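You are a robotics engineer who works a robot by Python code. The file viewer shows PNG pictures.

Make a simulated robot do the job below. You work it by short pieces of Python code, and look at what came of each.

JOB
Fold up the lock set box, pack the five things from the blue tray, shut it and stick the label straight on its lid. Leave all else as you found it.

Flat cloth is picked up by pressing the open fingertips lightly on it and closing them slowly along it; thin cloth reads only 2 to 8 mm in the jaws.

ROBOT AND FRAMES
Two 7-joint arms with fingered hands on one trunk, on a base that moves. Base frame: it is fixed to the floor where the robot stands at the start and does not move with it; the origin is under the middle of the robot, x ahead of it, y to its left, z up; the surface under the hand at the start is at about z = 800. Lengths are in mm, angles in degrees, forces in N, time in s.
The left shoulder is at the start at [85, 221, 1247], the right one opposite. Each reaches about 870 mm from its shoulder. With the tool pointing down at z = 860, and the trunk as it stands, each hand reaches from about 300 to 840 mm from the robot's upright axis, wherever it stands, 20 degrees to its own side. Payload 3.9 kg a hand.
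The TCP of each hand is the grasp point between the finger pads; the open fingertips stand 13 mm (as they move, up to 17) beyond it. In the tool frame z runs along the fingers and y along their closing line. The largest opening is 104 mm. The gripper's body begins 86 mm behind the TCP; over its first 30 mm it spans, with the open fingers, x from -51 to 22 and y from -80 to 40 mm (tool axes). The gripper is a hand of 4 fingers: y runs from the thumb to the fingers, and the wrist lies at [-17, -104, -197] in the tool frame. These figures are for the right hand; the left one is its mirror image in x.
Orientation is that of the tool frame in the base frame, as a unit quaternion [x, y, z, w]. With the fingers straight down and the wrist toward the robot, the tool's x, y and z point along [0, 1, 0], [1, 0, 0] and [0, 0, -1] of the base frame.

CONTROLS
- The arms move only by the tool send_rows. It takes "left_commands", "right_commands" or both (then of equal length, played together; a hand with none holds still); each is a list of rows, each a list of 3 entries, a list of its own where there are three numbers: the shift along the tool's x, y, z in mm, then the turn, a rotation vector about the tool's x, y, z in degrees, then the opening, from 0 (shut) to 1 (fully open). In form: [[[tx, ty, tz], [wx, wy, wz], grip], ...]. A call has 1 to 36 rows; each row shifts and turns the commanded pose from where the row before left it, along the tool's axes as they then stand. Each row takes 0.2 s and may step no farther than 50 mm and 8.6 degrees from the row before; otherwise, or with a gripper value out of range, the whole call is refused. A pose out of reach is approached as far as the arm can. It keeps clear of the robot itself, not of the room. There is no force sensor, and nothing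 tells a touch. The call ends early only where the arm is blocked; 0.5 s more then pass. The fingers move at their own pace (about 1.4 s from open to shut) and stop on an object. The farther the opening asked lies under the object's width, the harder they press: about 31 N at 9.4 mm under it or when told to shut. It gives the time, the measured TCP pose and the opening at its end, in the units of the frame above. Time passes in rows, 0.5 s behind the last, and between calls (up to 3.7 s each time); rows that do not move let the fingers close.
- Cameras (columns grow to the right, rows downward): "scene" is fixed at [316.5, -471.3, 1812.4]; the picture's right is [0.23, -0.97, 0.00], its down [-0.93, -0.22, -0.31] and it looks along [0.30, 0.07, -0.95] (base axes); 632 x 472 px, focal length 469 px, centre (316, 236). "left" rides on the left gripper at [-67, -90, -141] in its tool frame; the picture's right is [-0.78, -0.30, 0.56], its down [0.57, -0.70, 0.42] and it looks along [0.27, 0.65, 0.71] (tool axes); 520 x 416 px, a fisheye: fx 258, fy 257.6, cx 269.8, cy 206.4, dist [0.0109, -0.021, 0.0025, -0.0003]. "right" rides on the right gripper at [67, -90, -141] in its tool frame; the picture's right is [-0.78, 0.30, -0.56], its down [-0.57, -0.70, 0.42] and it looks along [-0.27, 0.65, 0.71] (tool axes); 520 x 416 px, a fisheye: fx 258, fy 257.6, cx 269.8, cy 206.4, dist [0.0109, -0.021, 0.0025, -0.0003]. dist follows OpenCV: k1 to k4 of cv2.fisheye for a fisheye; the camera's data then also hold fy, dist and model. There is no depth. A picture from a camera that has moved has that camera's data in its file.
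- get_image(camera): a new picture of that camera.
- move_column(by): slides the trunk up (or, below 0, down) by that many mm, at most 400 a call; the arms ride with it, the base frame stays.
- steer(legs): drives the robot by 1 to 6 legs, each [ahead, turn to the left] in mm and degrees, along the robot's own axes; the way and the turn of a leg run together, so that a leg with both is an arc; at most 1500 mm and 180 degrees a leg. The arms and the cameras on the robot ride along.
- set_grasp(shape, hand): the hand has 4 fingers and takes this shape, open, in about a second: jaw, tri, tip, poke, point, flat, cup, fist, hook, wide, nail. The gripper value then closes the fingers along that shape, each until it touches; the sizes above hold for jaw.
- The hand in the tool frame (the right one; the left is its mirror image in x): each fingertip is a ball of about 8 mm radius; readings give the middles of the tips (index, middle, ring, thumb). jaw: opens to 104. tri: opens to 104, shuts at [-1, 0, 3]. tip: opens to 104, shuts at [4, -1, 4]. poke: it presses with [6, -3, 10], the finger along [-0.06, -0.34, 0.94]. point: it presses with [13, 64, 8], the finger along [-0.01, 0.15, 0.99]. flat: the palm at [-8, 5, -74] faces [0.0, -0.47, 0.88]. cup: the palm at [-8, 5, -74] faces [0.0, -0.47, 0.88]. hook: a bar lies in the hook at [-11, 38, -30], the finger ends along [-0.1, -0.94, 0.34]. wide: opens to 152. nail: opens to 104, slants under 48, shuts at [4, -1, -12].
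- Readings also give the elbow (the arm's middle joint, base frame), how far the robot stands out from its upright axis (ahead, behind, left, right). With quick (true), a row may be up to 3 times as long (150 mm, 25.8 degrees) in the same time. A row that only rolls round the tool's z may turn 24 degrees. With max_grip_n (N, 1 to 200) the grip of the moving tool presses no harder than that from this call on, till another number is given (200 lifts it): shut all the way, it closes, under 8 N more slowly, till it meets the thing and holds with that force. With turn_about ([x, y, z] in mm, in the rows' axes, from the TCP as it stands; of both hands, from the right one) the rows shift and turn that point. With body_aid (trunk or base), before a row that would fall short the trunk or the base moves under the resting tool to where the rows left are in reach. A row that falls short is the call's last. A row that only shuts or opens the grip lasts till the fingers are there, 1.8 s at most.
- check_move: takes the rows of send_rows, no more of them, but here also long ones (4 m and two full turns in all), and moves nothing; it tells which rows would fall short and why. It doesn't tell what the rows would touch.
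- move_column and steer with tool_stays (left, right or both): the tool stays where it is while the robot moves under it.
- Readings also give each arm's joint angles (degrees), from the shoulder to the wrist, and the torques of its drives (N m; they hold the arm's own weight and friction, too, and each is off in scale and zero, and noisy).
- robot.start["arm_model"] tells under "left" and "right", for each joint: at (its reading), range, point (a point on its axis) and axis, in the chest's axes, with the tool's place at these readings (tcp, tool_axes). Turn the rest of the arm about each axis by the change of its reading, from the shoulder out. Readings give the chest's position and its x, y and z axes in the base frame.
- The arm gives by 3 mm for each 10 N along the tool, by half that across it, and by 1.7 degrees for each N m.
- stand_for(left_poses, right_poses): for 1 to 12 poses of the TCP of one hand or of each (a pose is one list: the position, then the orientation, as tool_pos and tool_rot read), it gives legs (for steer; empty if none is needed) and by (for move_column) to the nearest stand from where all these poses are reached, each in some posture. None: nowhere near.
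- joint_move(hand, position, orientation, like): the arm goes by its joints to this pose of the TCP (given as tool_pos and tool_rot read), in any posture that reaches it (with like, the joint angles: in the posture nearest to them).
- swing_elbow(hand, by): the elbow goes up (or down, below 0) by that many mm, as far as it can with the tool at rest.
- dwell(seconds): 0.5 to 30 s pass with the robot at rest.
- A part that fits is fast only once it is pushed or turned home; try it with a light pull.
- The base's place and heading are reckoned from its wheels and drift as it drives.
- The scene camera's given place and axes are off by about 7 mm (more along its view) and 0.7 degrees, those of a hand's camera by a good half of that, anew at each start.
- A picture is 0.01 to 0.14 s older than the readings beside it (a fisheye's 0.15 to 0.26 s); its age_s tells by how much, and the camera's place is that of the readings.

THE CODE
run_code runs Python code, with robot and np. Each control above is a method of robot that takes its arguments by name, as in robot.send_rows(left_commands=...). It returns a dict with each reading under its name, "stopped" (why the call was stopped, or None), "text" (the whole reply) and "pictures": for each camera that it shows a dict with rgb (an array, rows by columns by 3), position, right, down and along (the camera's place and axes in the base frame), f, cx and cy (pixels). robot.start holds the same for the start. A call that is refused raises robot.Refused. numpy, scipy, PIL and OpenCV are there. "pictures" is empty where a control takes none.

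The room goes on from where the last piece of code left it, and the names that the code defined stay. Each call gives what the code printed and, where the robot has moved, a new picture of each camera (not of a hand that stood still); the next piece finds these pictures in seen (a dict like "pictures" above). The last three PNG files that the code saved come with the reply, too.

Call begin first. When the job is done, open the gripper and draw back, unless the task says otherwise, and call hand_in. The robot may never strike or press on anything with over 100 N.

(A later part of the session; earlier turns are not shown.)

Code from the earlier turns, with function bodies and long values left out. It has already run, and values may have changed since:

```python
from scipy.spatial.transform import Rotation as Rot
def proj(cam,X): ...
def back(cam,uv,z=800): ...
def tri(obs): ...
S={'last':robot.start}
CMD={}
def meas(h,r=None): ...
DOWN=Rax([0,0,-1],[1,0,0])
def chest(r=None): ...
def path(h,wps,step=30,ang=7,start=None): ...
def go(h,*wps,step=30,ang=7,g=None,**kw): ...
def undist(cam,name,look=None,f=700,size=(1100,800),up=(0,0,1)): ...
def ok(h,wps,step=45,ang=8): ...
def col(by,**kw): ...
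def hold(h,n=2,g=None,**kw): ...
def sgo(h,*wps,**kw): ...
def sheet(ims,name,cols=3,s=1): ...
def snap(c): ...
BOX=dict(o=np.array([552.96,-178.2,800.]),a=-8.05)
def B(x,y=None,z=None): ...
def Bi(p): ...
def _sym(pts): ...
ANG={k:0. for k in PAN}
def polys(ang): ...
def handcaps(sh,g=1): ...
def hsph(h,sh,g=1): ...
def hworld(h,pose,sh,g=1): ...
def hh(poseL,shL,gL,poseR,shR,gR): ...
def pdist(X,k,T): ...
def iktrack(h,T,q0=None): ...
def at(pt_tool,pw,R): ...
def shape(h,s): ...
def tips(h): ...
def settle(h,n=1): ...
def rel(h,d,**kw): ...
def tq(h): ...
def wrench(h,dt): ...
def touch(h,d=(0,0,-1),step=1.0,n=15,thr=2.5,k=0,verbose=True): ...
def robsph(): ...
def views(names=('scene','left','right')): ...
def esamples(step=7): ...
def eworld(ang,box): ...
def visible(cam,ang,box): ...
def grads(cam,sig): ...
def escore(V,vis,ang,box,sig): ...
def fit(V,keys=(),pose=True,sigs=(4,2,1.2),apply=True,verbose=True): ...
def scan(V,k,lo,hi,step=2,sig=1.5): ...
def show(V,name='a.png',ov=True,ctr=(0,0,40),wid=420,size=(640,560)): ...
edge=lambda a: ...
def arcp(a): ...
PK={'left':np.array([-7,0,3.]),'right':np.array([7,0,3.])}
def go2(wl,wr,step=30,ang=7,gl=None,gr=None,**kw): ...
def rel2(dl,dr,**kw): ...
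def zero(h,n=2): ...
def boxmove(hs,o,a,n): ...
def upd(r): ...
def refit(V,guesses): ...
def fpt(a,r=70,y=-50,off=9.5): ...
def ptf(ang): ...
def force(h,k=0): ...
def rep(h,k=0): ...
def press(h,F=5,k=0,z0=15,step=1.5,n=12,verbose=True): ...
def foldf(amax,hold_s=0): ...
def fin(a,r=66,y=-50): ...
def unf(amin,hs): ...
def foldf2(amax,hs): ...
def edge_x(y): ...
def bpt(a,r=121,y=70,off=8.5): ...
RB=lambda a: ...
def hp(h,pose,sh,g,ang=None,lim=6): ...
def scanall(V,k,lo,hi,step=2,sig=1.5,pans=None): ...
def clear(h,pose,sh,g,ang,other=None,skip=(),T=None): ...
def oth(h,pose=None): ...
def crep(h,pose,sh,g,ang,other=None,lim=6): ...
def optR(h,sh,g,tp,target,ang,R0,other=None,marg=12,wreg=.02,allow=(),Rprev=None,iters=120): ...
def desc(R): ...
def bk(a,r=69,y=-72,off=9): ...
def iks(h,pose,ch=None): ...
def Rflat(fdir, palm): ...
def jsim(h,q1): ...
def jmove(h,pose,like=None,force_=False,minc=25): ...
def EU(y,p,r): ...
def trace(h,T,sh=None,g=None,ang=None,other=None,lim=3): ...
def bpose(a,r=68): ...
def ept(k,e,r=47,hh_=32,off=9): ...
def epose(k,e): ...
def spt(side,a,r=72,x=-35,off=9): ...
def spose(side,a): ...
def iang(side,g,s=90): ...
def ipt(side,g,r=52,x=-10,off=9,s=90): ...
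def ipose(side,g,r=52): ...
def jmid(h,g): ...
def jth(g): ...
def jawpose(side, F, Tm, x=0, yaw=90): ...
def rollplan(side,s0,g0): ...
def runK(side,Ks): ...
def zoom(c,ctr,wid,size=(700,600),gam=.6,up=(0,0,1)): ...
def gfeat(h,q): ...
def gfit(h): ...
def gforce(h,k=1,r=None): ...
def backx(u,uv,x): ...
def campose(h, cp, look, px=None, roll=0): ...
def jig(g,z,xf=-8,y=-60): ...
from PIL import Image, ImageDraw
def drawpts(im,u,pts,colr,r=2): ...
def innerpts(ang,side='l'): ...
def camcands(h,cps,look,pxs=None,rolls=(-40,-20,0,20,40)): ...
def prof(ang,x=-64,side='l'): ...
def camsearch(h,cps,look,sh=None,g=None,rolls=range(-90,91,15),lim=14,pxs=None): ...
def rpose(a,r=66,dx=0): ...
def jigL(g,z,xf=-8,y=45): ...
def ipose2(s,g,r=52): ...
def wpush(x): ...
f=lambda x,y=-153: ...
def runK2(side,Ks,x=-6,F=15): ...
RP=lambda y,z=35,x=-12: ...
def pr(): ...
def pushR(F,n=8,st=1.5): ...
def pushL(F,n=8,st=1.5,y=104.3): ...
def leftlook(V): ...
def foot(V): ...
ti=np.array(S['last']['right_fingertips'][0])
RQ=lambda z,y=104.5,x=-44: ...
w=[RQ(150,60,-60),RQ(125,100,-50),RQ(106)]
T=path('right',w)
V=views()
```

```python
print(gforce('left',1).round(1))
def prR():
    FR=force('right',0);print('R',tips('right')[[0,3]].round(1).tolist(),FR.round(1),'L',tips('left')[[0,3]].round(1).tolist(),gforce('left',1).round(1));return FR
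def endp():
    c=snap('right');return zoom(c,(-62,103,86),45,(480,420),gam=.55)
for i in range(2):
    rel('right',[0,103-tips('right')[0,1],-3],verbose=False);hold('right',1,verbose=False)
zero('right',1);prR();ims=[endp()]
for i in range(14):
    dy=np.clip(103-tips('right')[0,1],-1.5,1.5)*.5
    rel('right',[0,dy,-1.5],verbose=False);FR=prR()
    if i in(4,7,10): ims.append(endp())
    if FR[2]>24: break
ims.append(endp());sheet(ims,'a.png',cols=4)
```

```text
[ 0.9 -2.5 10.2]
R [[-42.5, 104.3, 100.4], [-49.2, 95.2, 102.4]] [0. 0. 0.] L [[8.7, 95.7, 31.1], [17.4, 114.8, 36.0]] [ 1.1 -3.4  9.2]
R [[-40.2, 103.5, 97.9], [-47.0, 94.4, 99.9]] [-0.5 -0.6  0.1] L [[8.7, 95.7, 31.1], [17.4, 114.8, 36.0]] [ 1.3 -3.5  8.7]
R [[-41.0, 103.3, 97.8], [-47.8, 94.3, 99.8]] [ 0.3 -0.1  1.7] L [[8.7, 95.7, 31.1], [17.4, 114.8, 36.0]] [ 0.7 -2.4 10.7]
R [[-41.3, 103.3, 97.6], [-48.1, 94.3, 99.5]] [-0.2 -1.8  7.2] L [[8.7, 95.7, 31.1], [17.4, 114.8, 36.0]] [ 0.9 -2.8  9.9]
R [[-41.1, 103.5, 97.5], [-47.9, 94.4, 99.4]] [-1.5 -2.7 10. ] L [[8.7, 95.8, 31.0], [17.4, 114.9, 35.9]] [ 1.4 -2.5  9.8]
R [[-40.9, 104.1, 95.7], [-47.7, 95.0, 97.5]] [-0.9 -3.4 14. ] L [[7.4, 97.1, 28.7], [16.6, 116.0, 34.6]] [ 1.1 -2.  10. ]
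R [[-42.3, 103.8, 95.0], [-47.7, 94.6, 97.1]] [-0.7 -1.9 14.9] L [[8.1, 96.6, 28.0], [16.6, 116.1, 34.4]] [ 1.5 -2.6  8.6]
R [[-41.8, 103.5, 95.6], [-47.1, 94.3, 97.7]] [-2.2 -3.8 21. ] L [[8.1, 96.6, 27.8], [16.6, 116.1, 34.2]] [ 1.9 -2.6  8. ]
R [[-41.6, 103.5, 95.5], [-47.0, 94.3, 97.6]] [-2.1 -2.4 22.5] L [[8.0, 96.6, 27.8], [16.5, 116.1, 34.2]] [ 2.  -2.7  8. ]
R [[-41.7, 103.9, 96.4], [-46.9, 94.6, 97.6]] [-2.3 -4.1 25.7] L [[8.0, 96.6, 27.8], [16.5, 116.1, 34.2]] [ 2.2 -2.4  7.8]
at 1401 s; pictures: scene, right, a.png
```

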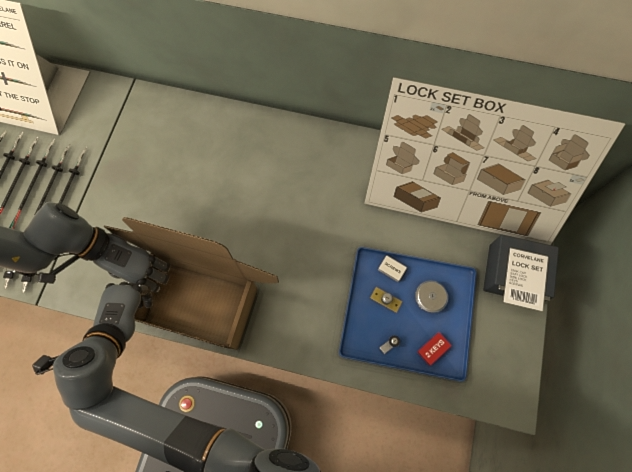

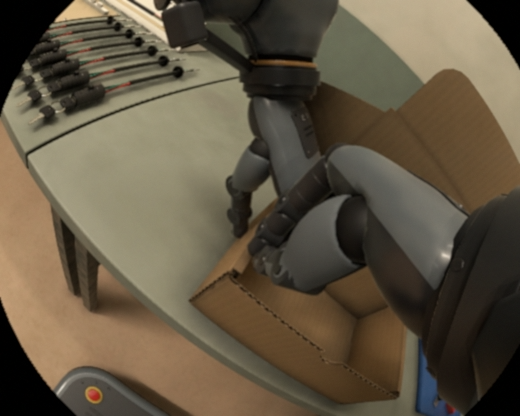

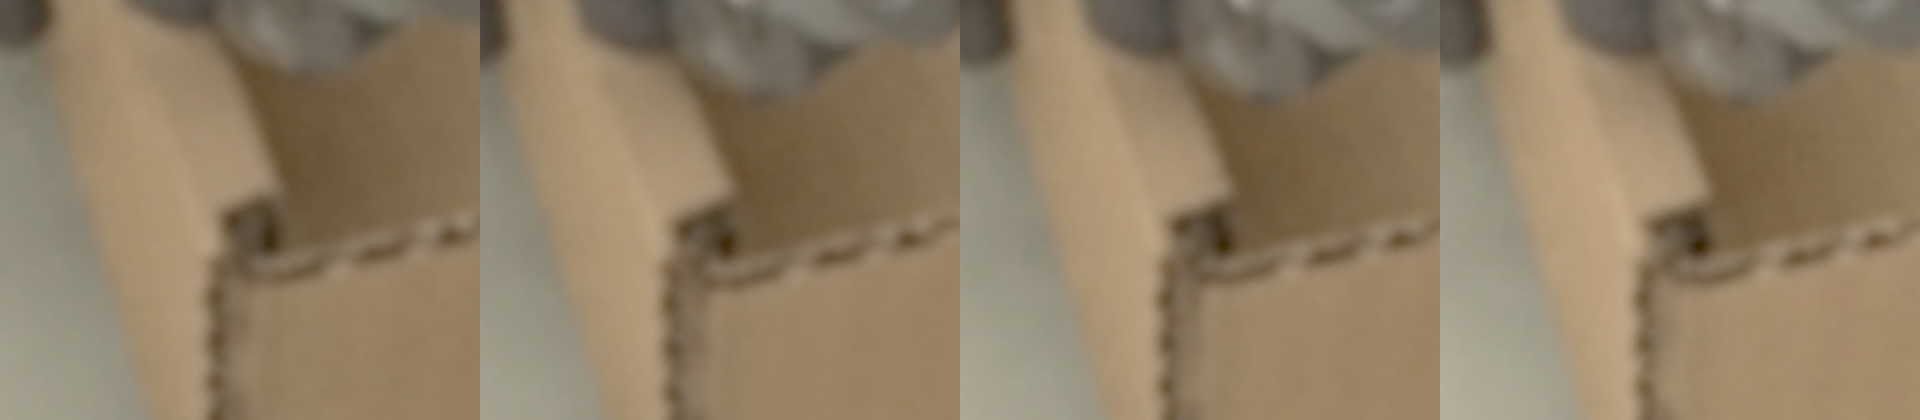

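```python
for i in range(5):
    rel('right',[0,0,-1.5],verbose=False);FR=prR()
    if FR[2]>32: break
ims=[endp()]
upd(robot.dwell(seconds=25));prR();ims.append(endp())
hold('left',2,g=0,max_grip_n=12,verbose=False);prR()
upd(robot.dwell(seconds=30));prR();ims.append(endp())
upd(robot.dwell(seconds=30));prR();ims.append(endp())
sheet(ims,'a.png',cols=4)
```

```text
R [[-41.8, 103.7, 96.2], [-46.9, 94.4, 97.4]] [-2.2 -4.3 30.1] L [[8.0, 96.6, 27.7], [16.5, 116.1, 34.1]] [ 1.9 -1.9  8.6]
R [[-43.3, 103.8, 94.0], [-48.5, 94.5, 95.2]] [-1.7 -4.4 31.5] L [[7.7, 96.8, 27.3], [16.2, 116.3, 33.7]] [ 2.2 -2.1  7.1]
R [[-41.5, 104.4, 94.0], [-46.7, 95.1, 95.1]] [-2.3 -5.3 33.9] L [[7.7, 97.1, 27.1], [16.1, 116.6, 33.4]] [ 2.1 -1.1  7.2]
R [[-41.8, 104.8, 93.9], [-46.9, 95.5, 95.0]] [-2.3 -4.3 32.8] L [[8.2, 98.7, 27.7], [16.7, 118.2, 34.0]] [ 1.4 -1.6  4.7]
R [[-42.2, 105.6, 94.6], [-47.3, 96.2, 95.7]] [-2.7 -3.8 32.6] L [[8.3, 98.4, 27.3], [16.5, 119.8, 31.6]] [ 1.1 -1.8  4.8]
R [[-42.3, 106.1, 94.6], [-47.5, 96.7, 95.7]] [-3.  -3.4 32.8] L [[7.3, 98.3, 24.9], [16.0, 119.2, 29.9]] [ 1.1 -1.9  1.7]
R [[-41.9, 105.9, 94.1], [-47.1, 96.6, 95.2]] [-2.8 -2.8 32.1] L [[7.3, 98.6, 24.9], [15.9, 118.9, 29.5]] [ 1.5 -1.9  1.5]
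at 1488 s; pictures: scene, left, a.png
```

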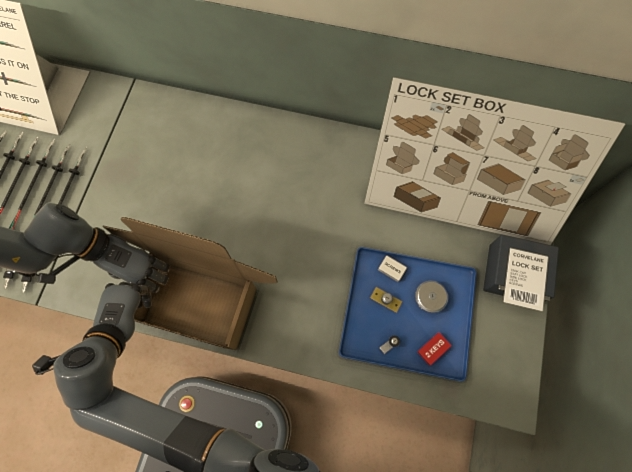

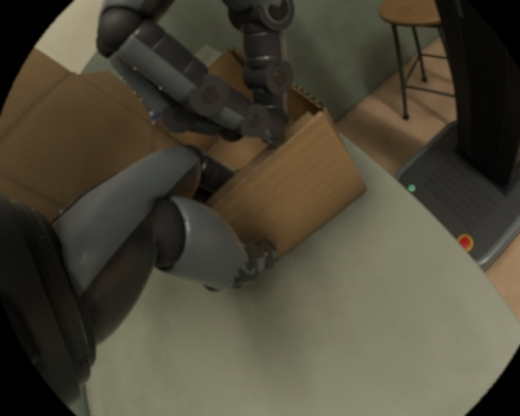

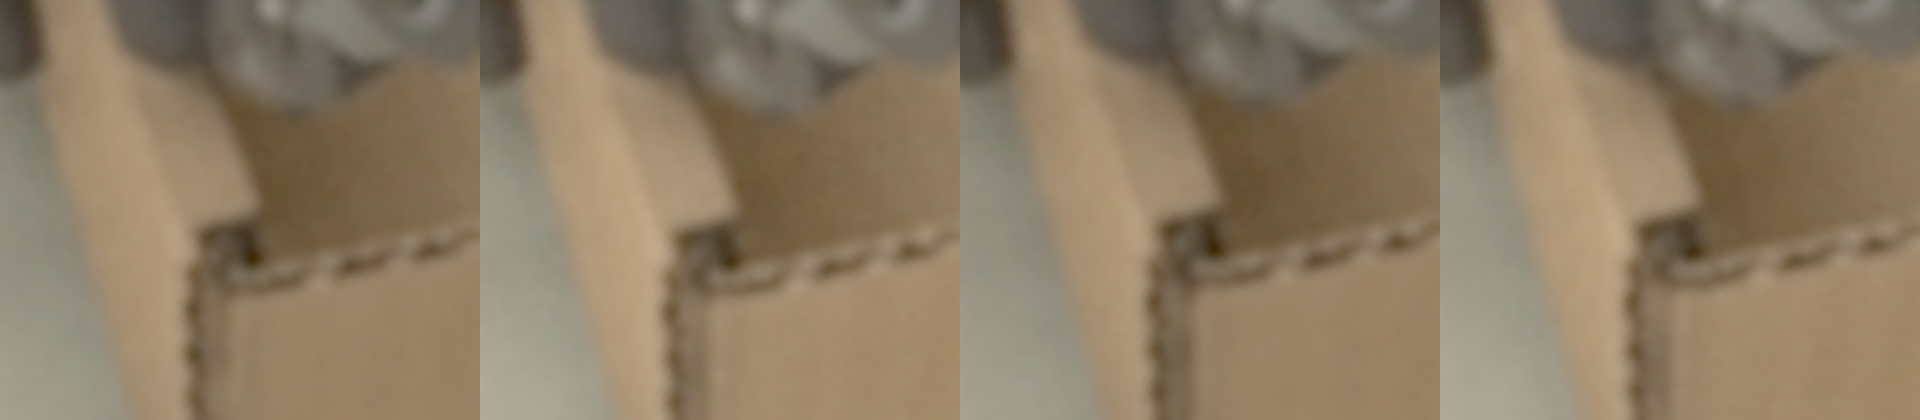

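```python
hold('left',1,g=.45,max_grip_n=30,verbose=False);hold('left',1,verbose=False);prR();ims=[endp()]
rel('left',[-2,0,100],verbose=False) if hh((CMD['left'][0]+[0,0,100],CMD['left'][1]),'jaw',.45,CMD['right'],'jaw',0)[0]>12 else print('left stays')
rel('right',[0,0,16],step=3,verbose=False);upd(robot.dwell(seconds=3));ims.append(endp())
sheet(ims,'b.png',cols=2)
print(hh((CMD['left'][0]+[0,0,100],CMD['left'][1]),'jaw',.45,CMD['right'],'jaw',0))
```

```text
R [[-41.8, 106.2, 94.1], [-46.9, 96.9, 95.2]] [-3.3 -2.6 32.6] L [[5.6, 93.0, 23.8], [19.5, 155.0, 24.6]] [ 0.2 -0.3 -2.4]
left stays
(9.0, 'index', 'middle')
at 1496 s; pictures: scene, right, left, b.png
```

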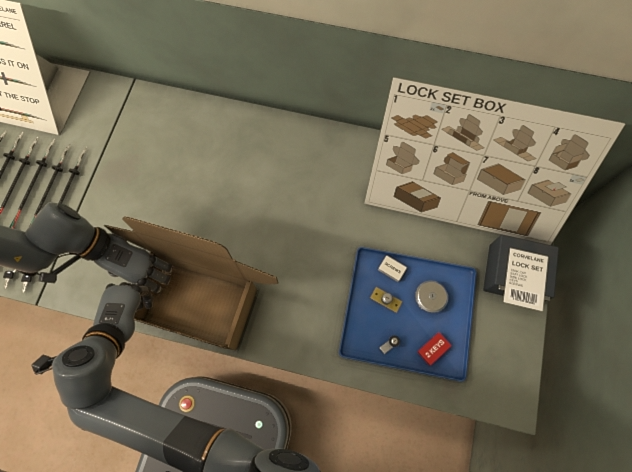

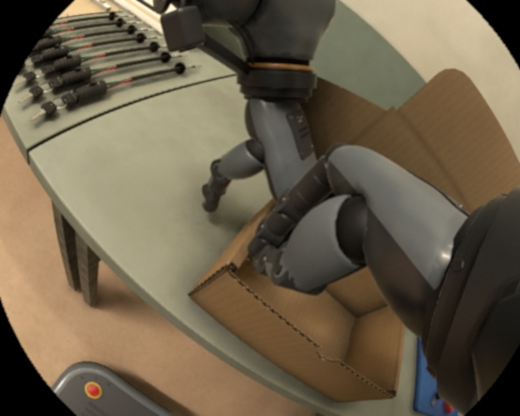

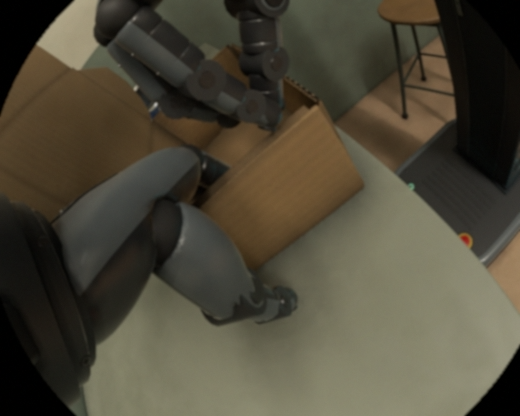

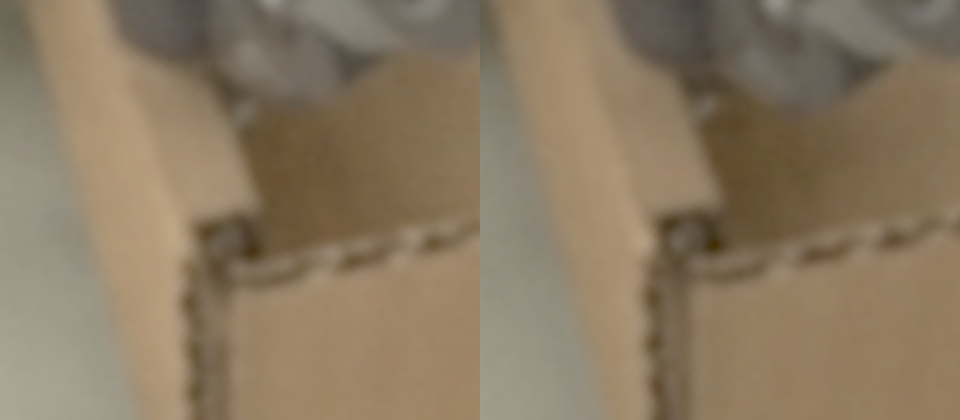

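```python
go('right',RQ(135,95,-60),RQ(160,40,-80),(B(-70,-70,170),EU(30,-10,0)),verbose=False)
rel('left',[-6,-16,0],verbose=False);rel('left',[0,0,105],verbose=False);rel('left',[-20,70,20],verbose=False)
shape('right','jaw');shape('right','point')
w=[RP(-20,150,x=-20),RP(40,120,x=-14),RP(55,32,x=-14)];print(trace('right',path('right',w)))
go('right',*w);upd(robot.dwell(seconds=1))
V=views();ANG.update(pl=88,il=92,lid=0);fit(V,keys=('b','f','lid'),sigs=(3,2,1.2));leftlook(V)
```

```text
{}
left p [435.1   5.6 949. ] err [ 0.78  0.82 -2.  ] aerr [-0.13 -0.22 -0.12] gap 47.3 q [84, 66, -143, 108, 15, 19, 30]
right p [ 427.9 -180.7  813.3] err [ 0.82 -3.21 -2.39] aerr [ 0.08 -0.11  0.17] gap 0.0 q [28, 35, -86, 70, -28, 20, 57]
t 1508.0 stopped None
fit [ 435.15 -169.35  800.  ] -3.76 {'b': 87.9, 'f': 85.4, 'lid': 0.8} score 0.74
at 1509 s; pictures: scene, right, left, a.png
```

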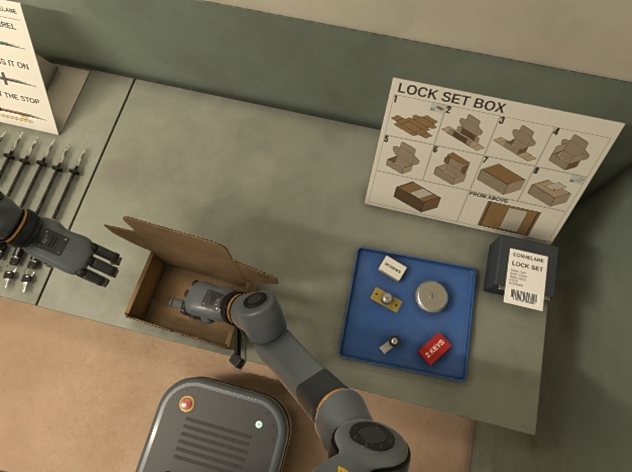

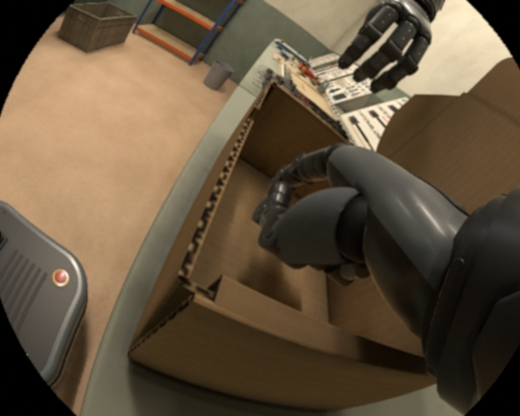

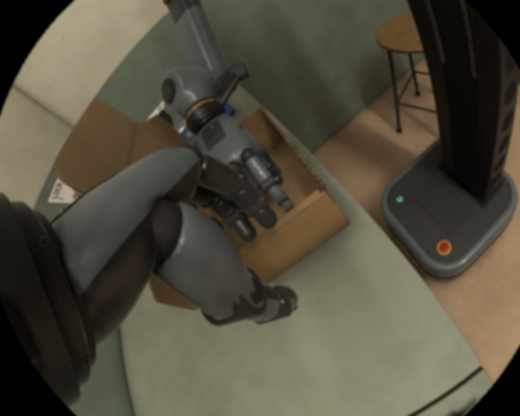

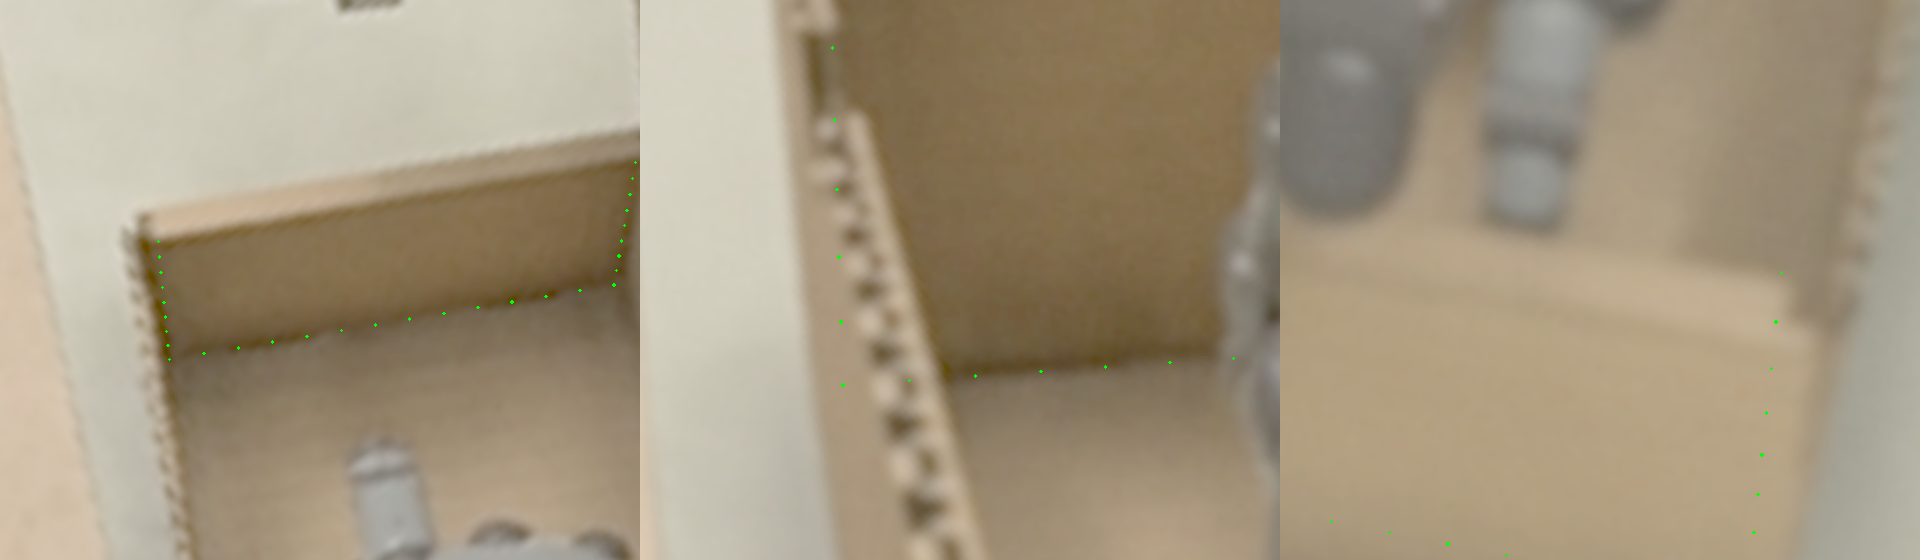

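```python
ANG.update(f=88,b=88.5,lid=0)
go('right',RP(40,120,x=-14),RP(-20,150,x=-20),RP(-150,160,x=-20),verbose=False)
shape('right','jaw')
def WE(y,p,r): return Rot.from_euler('ZYX',[y,p,r],degrees=True)*DOWN
w=[(np.array([450,-450,980.]),WE(45,0,0)),(np.array([520,-680,930.]),WE(0,0,0))]
print(trace('right',path('right',w)),iktrack('right',path('right',w)))
sgo('right',*w);upd(robot.dwell(seconds=.6))
T1=snap('right');TS=snap('scene')
def wz(c,ctr,wid,size=(900,800),gam=.8,up=(1,0,0)):
    ctr=np.array(ctr,float);d=np.linalg.norm(c['position']-ctr);u=undist(c,None,ctr,f=size[0]/wid*d,size=size,up=up);S['z']=u
    return (255*(u['rgb']/255.)**gam).astype(np.uint8)
sheet([wz(T1,(525,-605,810),300),wz(TS,(525,-605,810),300)],'a.png',cols=2)
```

```text
{} (np.float64(0.0), 32, [19, 84, -72, 84, -8, -1, 99], array([ 162., -685., 1363.]))
left p [434.2   5.2 948.3] err [-0.12  0.42 -2.7 ] aerr [-0.13 -0.22 -0.12] gap 47.3 q [84, 66, -143, 108, 15, 19, 30]
right p [ 520.6 -685.2  922.8] err [ 0.6 -5.2 -7.2] aerr [0.24 0.08 0.  ] gap 101.2 q [18, 82, -70, 82, -5, -1, 96]
t 1516.4 stopped None
at 1517 s; pictures: scene, right, a.png
```

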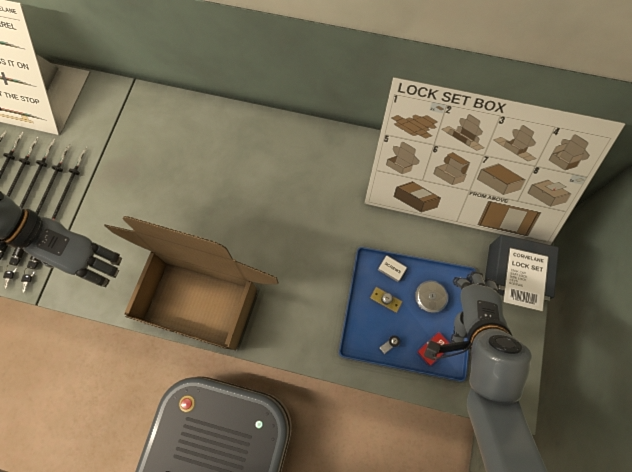

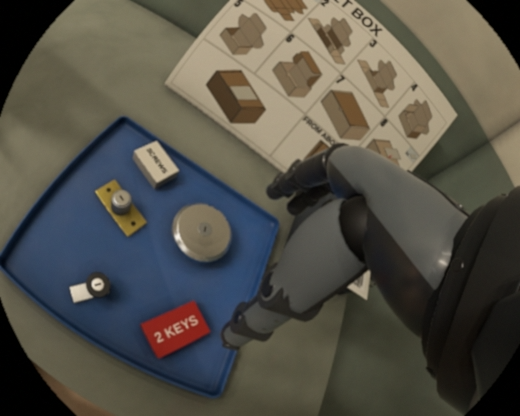

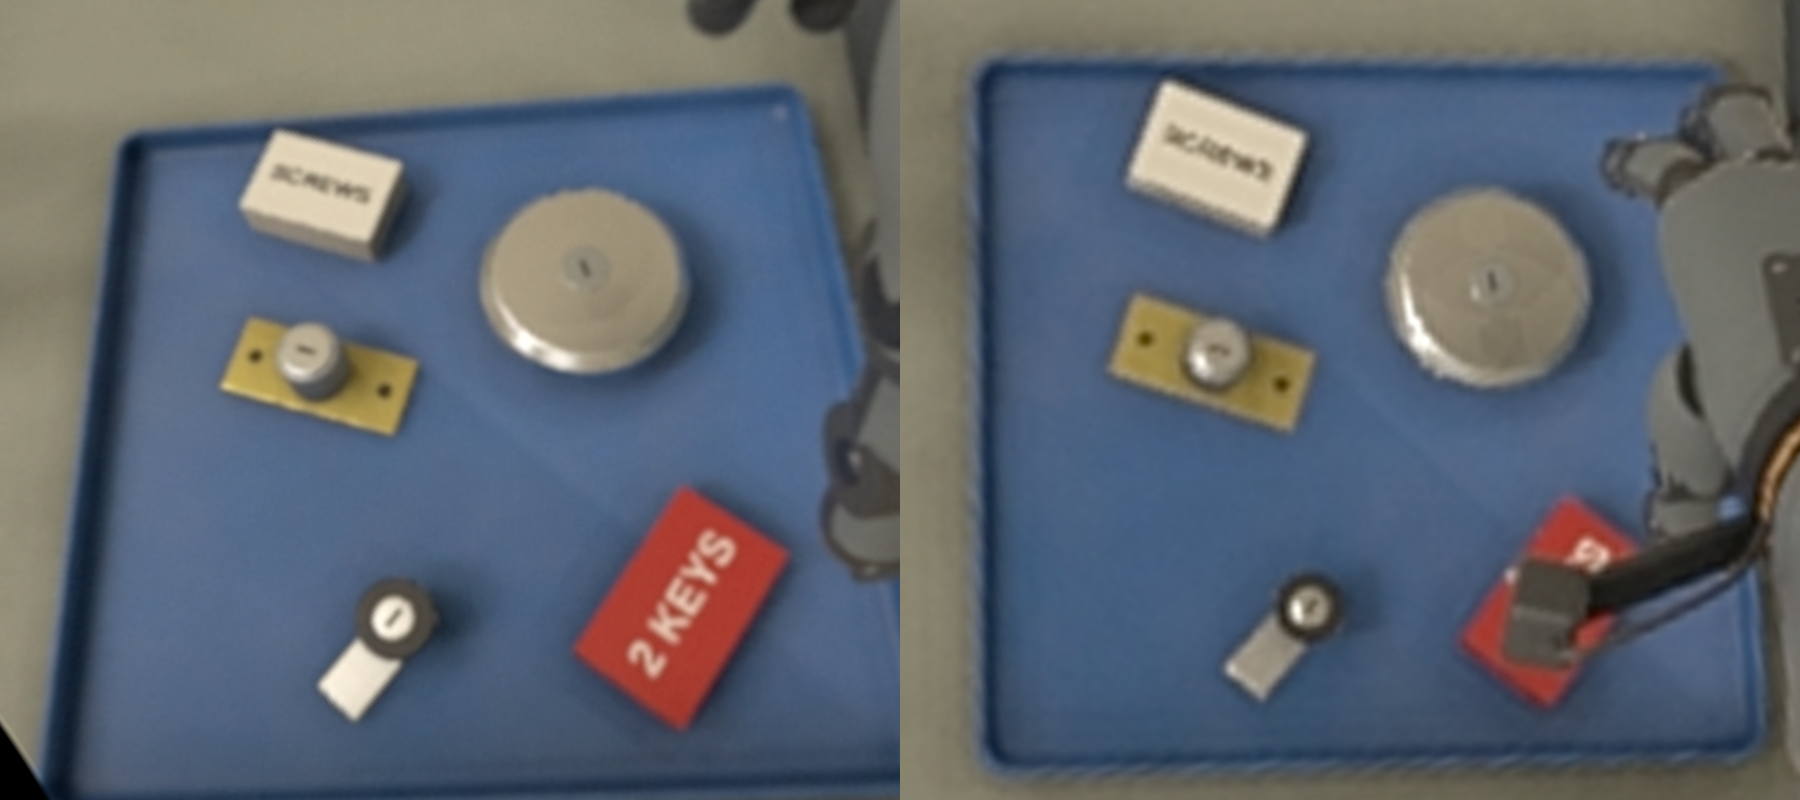

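```python
C=camsearch('right',[Bi(np.array(p,float)) for p in[(370,-560,905),(350,-600,915),(400,-480,910)]],Bi(np.array([520,-605,812.])),rolls=range(-40,41,20),lim=14,pxs=[(170,200),(130,280),(200,330)])
for c in C: print(B(c[0]).round(),c[1:-2],c[-1][0].round())
```

```text
[ 370. -560.  905.] ((130, 280), -40, array([ 30., -37., -38.]), array([ -8.,  -0.,  29.,  67., -55.,  36.,  19.])) [ 534. -635.  904.]
[ 350. -600.  915.] ((130, 280), -40, array([ 44., -37., -37.]), array([-12.,  18.,  13.,  64., -42.,  43.,  22.])) [ 528. -630.  912.]
[ 400. -480.  910.] ((130, 280), -40, array([  1., -38., -39.]), array([-11.,  43., -36.,  76., -78., -56., 110.])) [ 505. -626.  912.]
at 1517 s; pictures: none, as the robot has not moved
```

```python
w=[C[2][-1]];print(trace('right',path('right',w)),ok('right',w))
sgo('right',*w);upd(robot.dwell(seconds=.8))
T2=snap('right')
a=wz(T2,(525,-605,810),330,size=(1400,800),up=(0,0,1));U2=S['z']
b=wz(T1,(525,-605,810),300);U1=S['z'];wz(TS,(525,-605,810),300);US=S['z']
Image.fromarray(a).save('a.png')
```

```text
{} every row is in reach
right fingertips at the last pose, as now bent (base frame): [[559.0, -625.0, 937.0], [550.0, -643.0, 948.0], [538.0, -659.0, 963.0], [460.0, -628.0, 870.0]]
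left p [434.    5.3 948.3] err [-0.32  0.52 -2.7 ] aerr [-0.13 -0.22 -0.12] gap 47.3 q [84, 66, -143, 108, 15, 19, 30]
right p [ 506.9 -628.4  909. ] err [ 1.5  -2.27 -3.32] aerr [ 0.11  0.09 -0.03] gap 101.2 q [-8, 46, -40, 75, -75, -59, 112]
t 1519.1 stopped None
at 1520 s; pictures: scene, right, a.png
```

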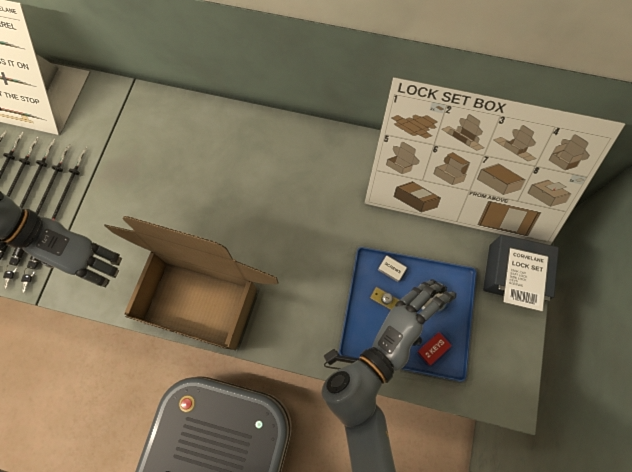

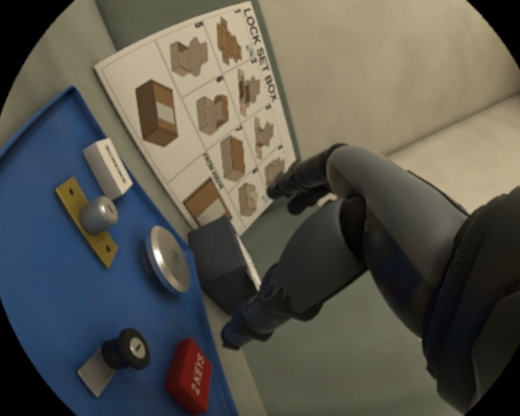

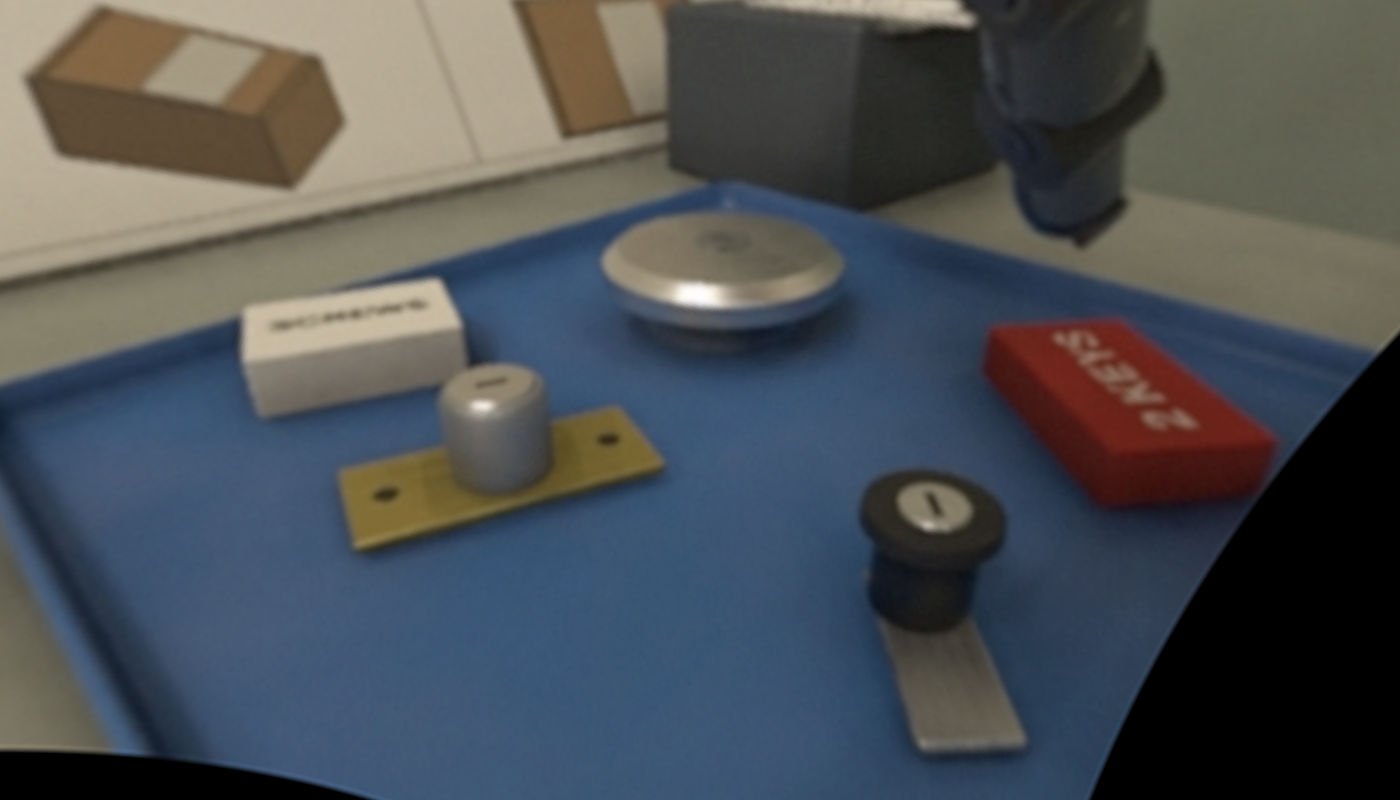

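```python
def t3(a,b,c=None):
    X,e=tri([(U1,a),(U2,b)]+([(US,c)] if c else []));return X.round(1),np.round(e,1)
SC=[t3((277,130),(243,306),(266,79)),t3((403,161),(443,279),(409,128)),t3((371,237),(463,328),(372,222)),t3((240,204),(243,362),(227,176))]
PL=[t3((253,318),(339,469),(236,293)),t3((420,362),(619,406),(417,351)),t3((394,436),(665,463),(392,434)),t3((220,386),(356,546),(208,372))]
RB=[t3((686,486),(991,325),(668,496)),t3((791,553),(1122,318)),t3((682,731),(1278,440),(650,709)),t3((575,648),(1110,452),(558,641))]
for n_,L_ in(('screws',SC),('plate',PL),('red',RB)):
    P_=np.array([l[0] for l in L_]);print(n_,[l for l in L_]);print('  ctr',P_.mean(0).round(1),'sides',[round(np.linalg.norm(P_[i,:2]-P_[(i+1)%4,:2]),1) for i in range(4)],'ang',[round(np.degrees(np.arctan2(*(P_[(i+1)%4]-P_[i])[1::-1]))) for i in range(4)])
print('cyl',t3((305,349),(491,383),(316,351)));print('cap',t3((585,268),(722,242),(592,283)));print('cam',t3((394,617),(933,505),(409,606)))
print('tongue',t3((318,685),(920,748),(324,668)),t3((354,722),(1027,742),(362,702)))
print('cap dia',np.linalg.norm(back(U1,(481,280),822)-back(U1,(690,280),822)),'cam dia',np.linalg.norm(back(U1,(356,617),828)-back(U1,(434,617),828)),'cyl',np.linalg.norm(back(U1,(277,353),825)-back(U1,(340,353),825)))
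```

```text
screws [(array([ 630.6, -541. ,  819.6]), array([2.1, 4.2, 1.9])), (array([ 615.3, -589.2,  818.6]), array([2.9, 0.5, 2.8])), (array([ 583.6, -577.6,  817.8]), array([0.8, 1.1, 1. ])), (array([ 597.6, -529.3,  819.6]), array([2.9, 3.1, 2.6]))]
  ctr [ 606.8 -559.3  818.9] sides [np.float64(50.6), np.float64(33.8), np.float64(50.3), np.float64(35.0)] ang [-108, 160, 74, -20]
plate [(array([ 560.2, -533.3,  806. ]), array([2.9, 5.3, 0.3])), (array([ 541.9, -594.3,  805.3]), array([2.4, 1.5, 1.6])), (array([ 514.3, -585.7,  806.1]), array([1. , 4.4, 2. ])), (array([ 533.4, -524.4,  806.2]), array([1.1, 2.9, 1.2]))]
  ctr [ 537.4 -559.4  805.9] sides [np.float64(63.7), np.float64(28.9), np.float64(64.2), np.float64(28.2)] ang [-107, 163, 73, -18]
red [(array([ 492.7, -677.5,  817.4]), array([1.5, 0.6, 1.7])), (array([ 471.4, -706.5,  817.4]), array([0.7, 0.9])), (array([ 422.8, -670.1,  817.1]), array([0.4, 3.8, 1.7])), (array([ 444.6, -640.7,  817.1]), array([3.6, 1.2, 3.5]))]
  ctr [ 457.9 -673.7  817.2] sides [np.float64(36.0), np.float64(60.7), np.float64(36.6), np.float64(60.6)] ang [-126, 143, 53, -37]
cyl (array([ 537.2, -558.7,  826.8]), array([1.7, 2.1, 1.7]))
cap (array([ 562.6, -649.9,  828.6]), array([0.9, 1.8, 1.5]))
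cam (array([ 453.3, -589.7,  825.5]), array([0.8, 0.7, 1. ]))
tongue (array([ 435.3, -564.2,  804.5]), array([0.3, 0.2, 0.4])) (array([ 424.7, -576.2,  805.1]), array([1. , 2.4, 1.7]))
cap dia 68.74132887965408 cam dia 22.307885100321307 cyl 20.760583092365284
at 1520 s; pictures: none, as the robot has not moved
```

```python
sgo('right',(np.array([500,-600,940.]),WE(50,0,0)),verbose=False)
shape('right','tri')
for g in(1,.6,.35,.15):
    hold('right',1,g=g,max_grip_n=15,verbose=False);hold('right',1,verbose=False);print(g,S['last']['right_finger_gap'],S['last']['right_fingertips'])
a0=BOX['a']
IT={'plate':dict(p=(537.3,-559),z=817,yaw=73,w=20.5,g=.42,dst=(-34,-38),dz=0),
    'cam':dict(p=(453.3,-589.7),z=815,yaw=-38,w=17,g=.42,dst=(-34,42),dz=0),
    'cap':dict(p=(562.6,-649.9),z=816.5,yaw=60,w=67,g=.86,dst=(16,-36),dz=0),
    'red':dict(p=(457.9,-673.7),z=812,yaw=53,w=36.3,g=.58,dst=(16,38),dz=0),
    'screws':dict(p=(606.8,-559.3),z=812.5,yaw=73,w=50.5,g=.7,dst=(16,38),dz=14.2)}
GP=np.array([-2.,0,3.5])
def pickp(n,dz=0): d=IT[n];return at(GP,[d['p'][0],d['p'][1],d['z']+dz],WE(d['yaw'],0,0))
def placep(n,dz=0): d=IT[n];return at(GP,B(d['dst'][0],d['dst'][1],d['z']-803+2.5+d['dz']+dz),EU(90,0,0))
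for n,d in IT.items():
    go_=(d['w']+12)/104
    print(n,iks('right',pickp(n))[:1],iks('right',placep(n))[:1],crep('right',placep(n),'tri',go_,ANG,None,lim=7))
```

```text
1 101.1 [[12.0, 59.0, 2.8], [-10.6, 60.1, 4.1], [-29.3, -7.1, -54.6], [0.1, -60.3, 1.7]]
0.6 65.0 [[10.3, 39.7, 3.9], [-11.0, 38.7, 3.9], [-30.1, -7.3, -53.9], [0.1, -39.8, 3.6]]
0.35 37.1 [[10.1, 25.9, 4.5], [-11.1, 26.0, 2.6], [-30.1, -7.3, -53.9], [0.9, -26.7, 3.1]]
0.15 15.9 [[8.2, 15.2, 4.2], [-11.1, 16.0, 3.9], [-30.5, -6.3, -53.9], [0.3, -15.5, 3.4]]
plate [(47, [27, 45, -42, 49, 107, -58, -98], [253.0, -584.0, 1232.0])] [(49, [42, 39, -98, 77, -67, 16, 105], [301.0, -547.0, 1240.0])] ['index-base:4', 'middle-base:4', 'thumb-base:5', 'thumb-pr:7', 'thumb-ir:4']
cam [(56, [-10, 47, -37, 88, -12, -45, 94], [76.0, -600.0, 1200.0])] [(51, [40, 29, -96, 88, 45, -22, -5], [303.0, -500.0, 1212.0])] ['index-base:2', 'middle-base:2', 'thumb-base:3', 'index-table:6', 'middle-table:6', 'thumb-table:7']
cap [] [(56, [41, 36, -91, 68, -63, 23, 98], [301.0, -531.0, 1229.0])] ['index-base:5', 'middle-base:4', 'thumb-base:6', 'wrist-lid:7', 'flange-lid:1', 'palm-lid:4', 'thumb-ebr:6', 'wrist-wr:-6', 'flange-wr:1', 'thumb-pr:5', 'thumb-ir:2']
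red [(51, [11, 54, -28, 53, 112, -53, -95], [175.0, -627.0, 1238.0])] [(47, [49, 26, -100, 81, 64, -17, -16], [336.0, -478.0, 1237.0])] ['index-base:-1', 'middle-base:-1', 'thumb-base:0', 'palm-b:5', 'wrist-lid:-12', 'flange-lid:0', 'palm-lid:4', 'wrist-tuck:-12', 'flange-tuck:6', 'middle-ebl:6', 'middle-il:4', 'wrist-wr:-2', 'index-table:3', 'middle-table:3', 'thumb-table:4']
screws [] [(50, [48, 28, -97, 84, 62, -21, -15], [332.0, -488.0, 1237.0])] ['wrist-lid:-10', 'flange-lid:1', 'palm-lid:4', 'wrist-tuck:-12', 'flange-tuck:2', 'middle-ebl:3', 'middle-il:1', 'wrist-wr:2']
at 1530 s; pictures: scene, right
```

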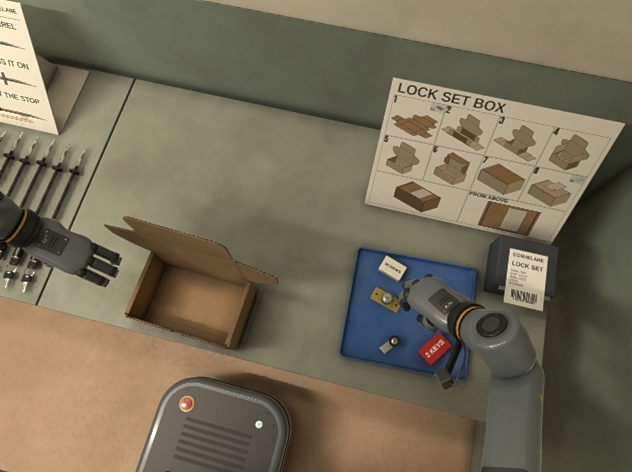

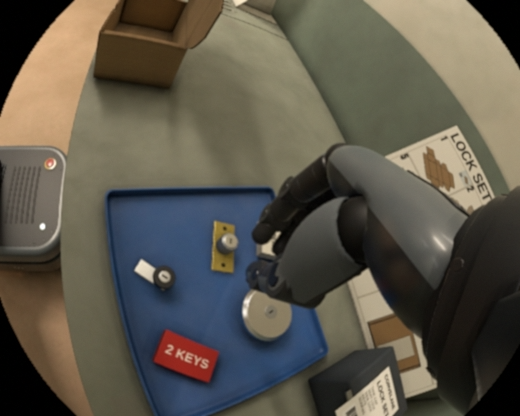

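```python
IT['plate'].update(roll=0,pyaw=90,dst=(-34,-36));IT['cam'].update(roll=0,pyaw=90,dst=(-34,42));IT['cap'].update(roll=-3,pyaw=68,dst=(15,-35));IT['red'].update(roll=-6,pyaw=82,dst=(15,34),z=813.5);IT['screws'].update(roll=-5,pyaw=80,dst=(14,33),z=813.5)
def pickp(n,dz=0): d=IT[n];return at(GP,[d['p'][0],d['p'][1],d['z']+dz],WE(d['yaw'],0,d['roll']))
def placep(n,dz=0): d=IT[n];return at(GP,B(d['dst'][0],d['dst'][1],d['z']-803+2.5+d['dz']+dz),EU(d['pyaw'],0,d['roll']))
c0,A=chest();ch=(c0+[0,0,-80],A)
for n,d in IT.items():
    go_=(d['w']+10)/104
    print(n,[iks('right',P_,ch)[:1][0][:2] if iks('right',P_,ch) else None for P_ in(pickp(n),placep(n),placep(n,115))])
    for dz in(0,40,80,115): print('    ',dz,[c for c in crep('right',placep(n,dz),'tri',go_,ANG,None,lim=7) if 'table' not in c])
```

```text
plate [(53, [25, 61, -45, 73, 111, -55, -84]), (42, [57, 47, -105, 93, -76, 14, 126]), (30, [77, 57, -111, 111, -78, 16, 142])]
     0 ['index-base:4', 'middle-base:4', 'thumb-base:5', 'thumb-ir:6']
     40 []
     80 []
     115 []
cam [(40, [-20, 35, -16, 104, -8, -55, 69]), (41, [8, 20, -54, 103, 38, -60, -36]), (23, [79, 44, -114, 121, 35, -20, 37])]
     0 ['index-base:2', 'middle-base:2', 'thumb-base:3']
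     40 []
     80 []
     115 []
cap [(53, [25, 57, -37, 56, 111, -56, -88]), (37, [39, 48, -92, 107, 16, -28, 34]), (21, [80, 56, -122, 123, 4, -23, 74])]
     0 ['index-base:4', 'middle-base:4', 'thumb-base:6', 'palm-b:7', 'ring-b:6', 'palm-lid:1']
     40 ['palm-lid:2']
     80 ['palm-lid:3']
     115 ['palm-lid:4', 'palm-tuck:4']
red [(66, [10, 77, -62, 68, -17, 36, 55]), (44, [52, 37, -102, 100, 22, -24, 29]), (27, [10, 19, -48, 117, 30, -72, -25])]
     0 ['index-base:-0', 'middle-base:2', 'thumb-base:2']
     40 []
     80 []
     115 []
screws [(54, [34, 50, -44, 56, 107, -57, -91]), (41, [52, 39, -101, 103, 23, -26, 31]), (25, [10, 18, -47, 119, 30, -74, -22])]
     0 []
     40 []
     80 []
     115 []
at 1530 s; pictures: none, as the robot has not moved
```

```python
IT['cap'].update(roll=-7,pyaw=72,dst=(14,-35))
print(crep('right',placep('cap'),'tri',.75,ANG,None,lim=7))
col(-80,tool_stays='both')
def goc(h,P_,n=1,**kw):
    # go to a pose and take out the static error
    go(h,P_,verbose=False,**kw);off=np.zeros(3)
    for i in range(n):
        hold(h,1,verbose=False);e=meas(h)[0]-P_[0]
        if np.linalg.norm(e)<.8 or np.linalg.norm(e)>9: break
        off=off-e;go(h,(P_[0]+off,P_[1]),verbose=False)
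    S['off']=off;return (meas(h)[0]-P_[0]).round(1)
def wtips(h):
    p,R=meas(h);return p+R.apply(np.array(S['last'][h+'_fingertips']))
def hover(n,dz=22):
    d=IT[n];hold('right',1,g=d['g'],max_grip_n=15,verbose=False)
    w=[pickp(n,90),pickp(n,dz+15)];print(trace('right',path('right',w[:1])),iktrack('right',path('right',w))[:3])
    sgo('right',*w,verbose=False);print('err',goc('right',pickp(n,dz)));upd(robot.dwell(seconds=.5))
    c=snap('right');top=np.array([d['p'][0],d['p'][1],d['z']])
    im=wz(c,top,170,size=(800,640),up=(0,0,1));u=S['z'];I=Image.fromarray(im);dr=ImageDraw.Draw(I)
    for z,cl in((803,(255,0,0)),(d['z'],(255,255,0)),(d.get('top',d['z']),(0,255,0))):
        q=np.array(proj(u,np.array([top[0],top[1],z]))).ravel();dr.ellipse([q[0]-3,q[1]-3,q[0]+3,q[1]+3],fill=cl)
    for t in wtips('right')[[0,1,3]]:
        for dz_,cl in((0,(0,255,255)),(-dz,(255,0,255))):
            q=np.array(proj(u,t+[0,0,dz_])).ravel();dr.ellipse([q[0]-3,q[1]-3,q[0]+3,q[1]+3],fill=cl)
    I.save('a.png');print(S['last']['right_joint angles'])
for n,t in(('plate',826.8),('cam',825.5),('cap',828.6),('red',817.2),('screws',819)): IT[n]['top']=t
hover('plate',26)
```

```text
['index-base:3', 'middle-base:5', 'thumb-base:6', 'index-table:6']
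left p [433.7   5.6 948.5] err [-0.62  0.82 -2.5 ] aerr [-0.13 -0.22 -0.12] gap 47.3 q [96, 76, -146, 115, -6, 24, 51]
right p [ 502.2 -603.7  936.8] err [ 2.2 -3.7 -3.2] aerr [ 0.32 -0.12 -0.13] gap 15.9 q [-2, 72, -19, 80, -65, 52, 102]
t 1532.0 stopped None
{} (np.float64(0.0), 49, [18, 57, -35, 58, -69, 64, 79])
err [0.9 0.  0.5]
[18.2, 54.5, -33.4, 54.6, -70.5, 64.5, 77.3]
at 1537 s; pictures: scene, right, a.png
```

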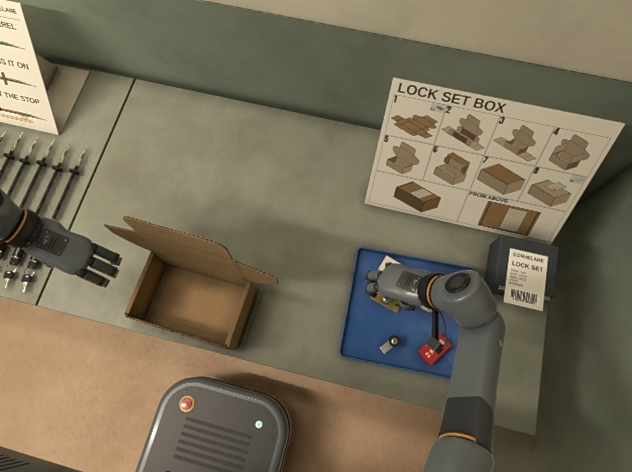

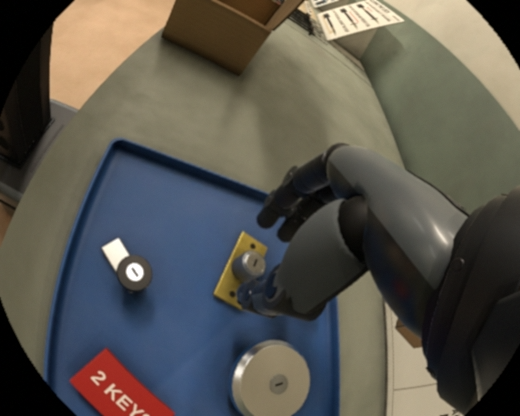

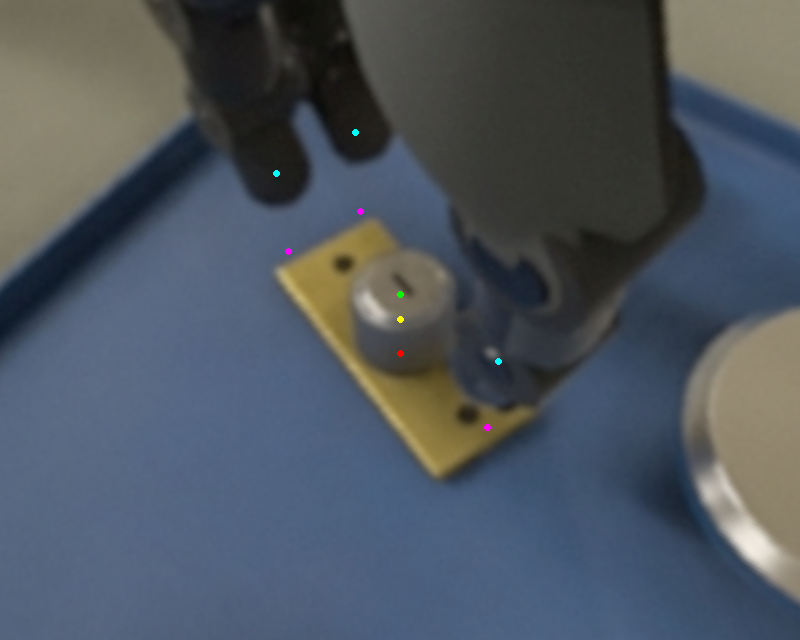

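```python
def grab(n,F=15,d=(0,0,0)):
    P_=pickp(n);P_=(P_[0]+np.array(d,float),P_[1]);go('right',(P_[0]+S['off'],P_[1]),step=8,verbose=False);hold('right',1,verbose=False)
    print('err',(meas('right')[0]-P_[0]).round(1),wtips('right')[[0,1,3]].round(1).tolist())
    hold('right',1,g=0,max_grip_n=F,verbose=False);hold('right',2,verbose=False)
    print(S['last']['right_fingertips'],S['last']['right_finger_gap'])
    z0=meas('right')[0][2];IT[n]['zg']=z0
    go('right',(CMD['right'][0]+[0,0,35],CMD['right'][1]),step=9,verbose=False);hold('right',1,verbose=False)
    print(S['last']['right_fingertips'],S['last']['right_finger_gap'])
    c=snap('right');Image.fromarray(wz(c,meas('right')[0],150,size=(800,640),up=(0,0,1))).save('a.png')
grab('plate',d=(0.5,1,0))
```

```text
err [ 1.6  0.2 -2. ] [[537.4, -527.0, 815.1], [556.7, -531.7, 813.8], [529.1, -586.6, 814.9]]
[[7.1, 12.5, 3.3], [-11.1, 14.1, 4.3], [-30.5, -6.3, -53.9], [0.1, -19.7, 2.8]] 15.1
[[7.1, 12.5, 3.3], [-11.6, 12.2, 4.1], [-29.9, -4.5, -62.7], [-1.0, -15.2, 2.8]] 11.4
at 1542 s; pictures: scene, right, a.png
```

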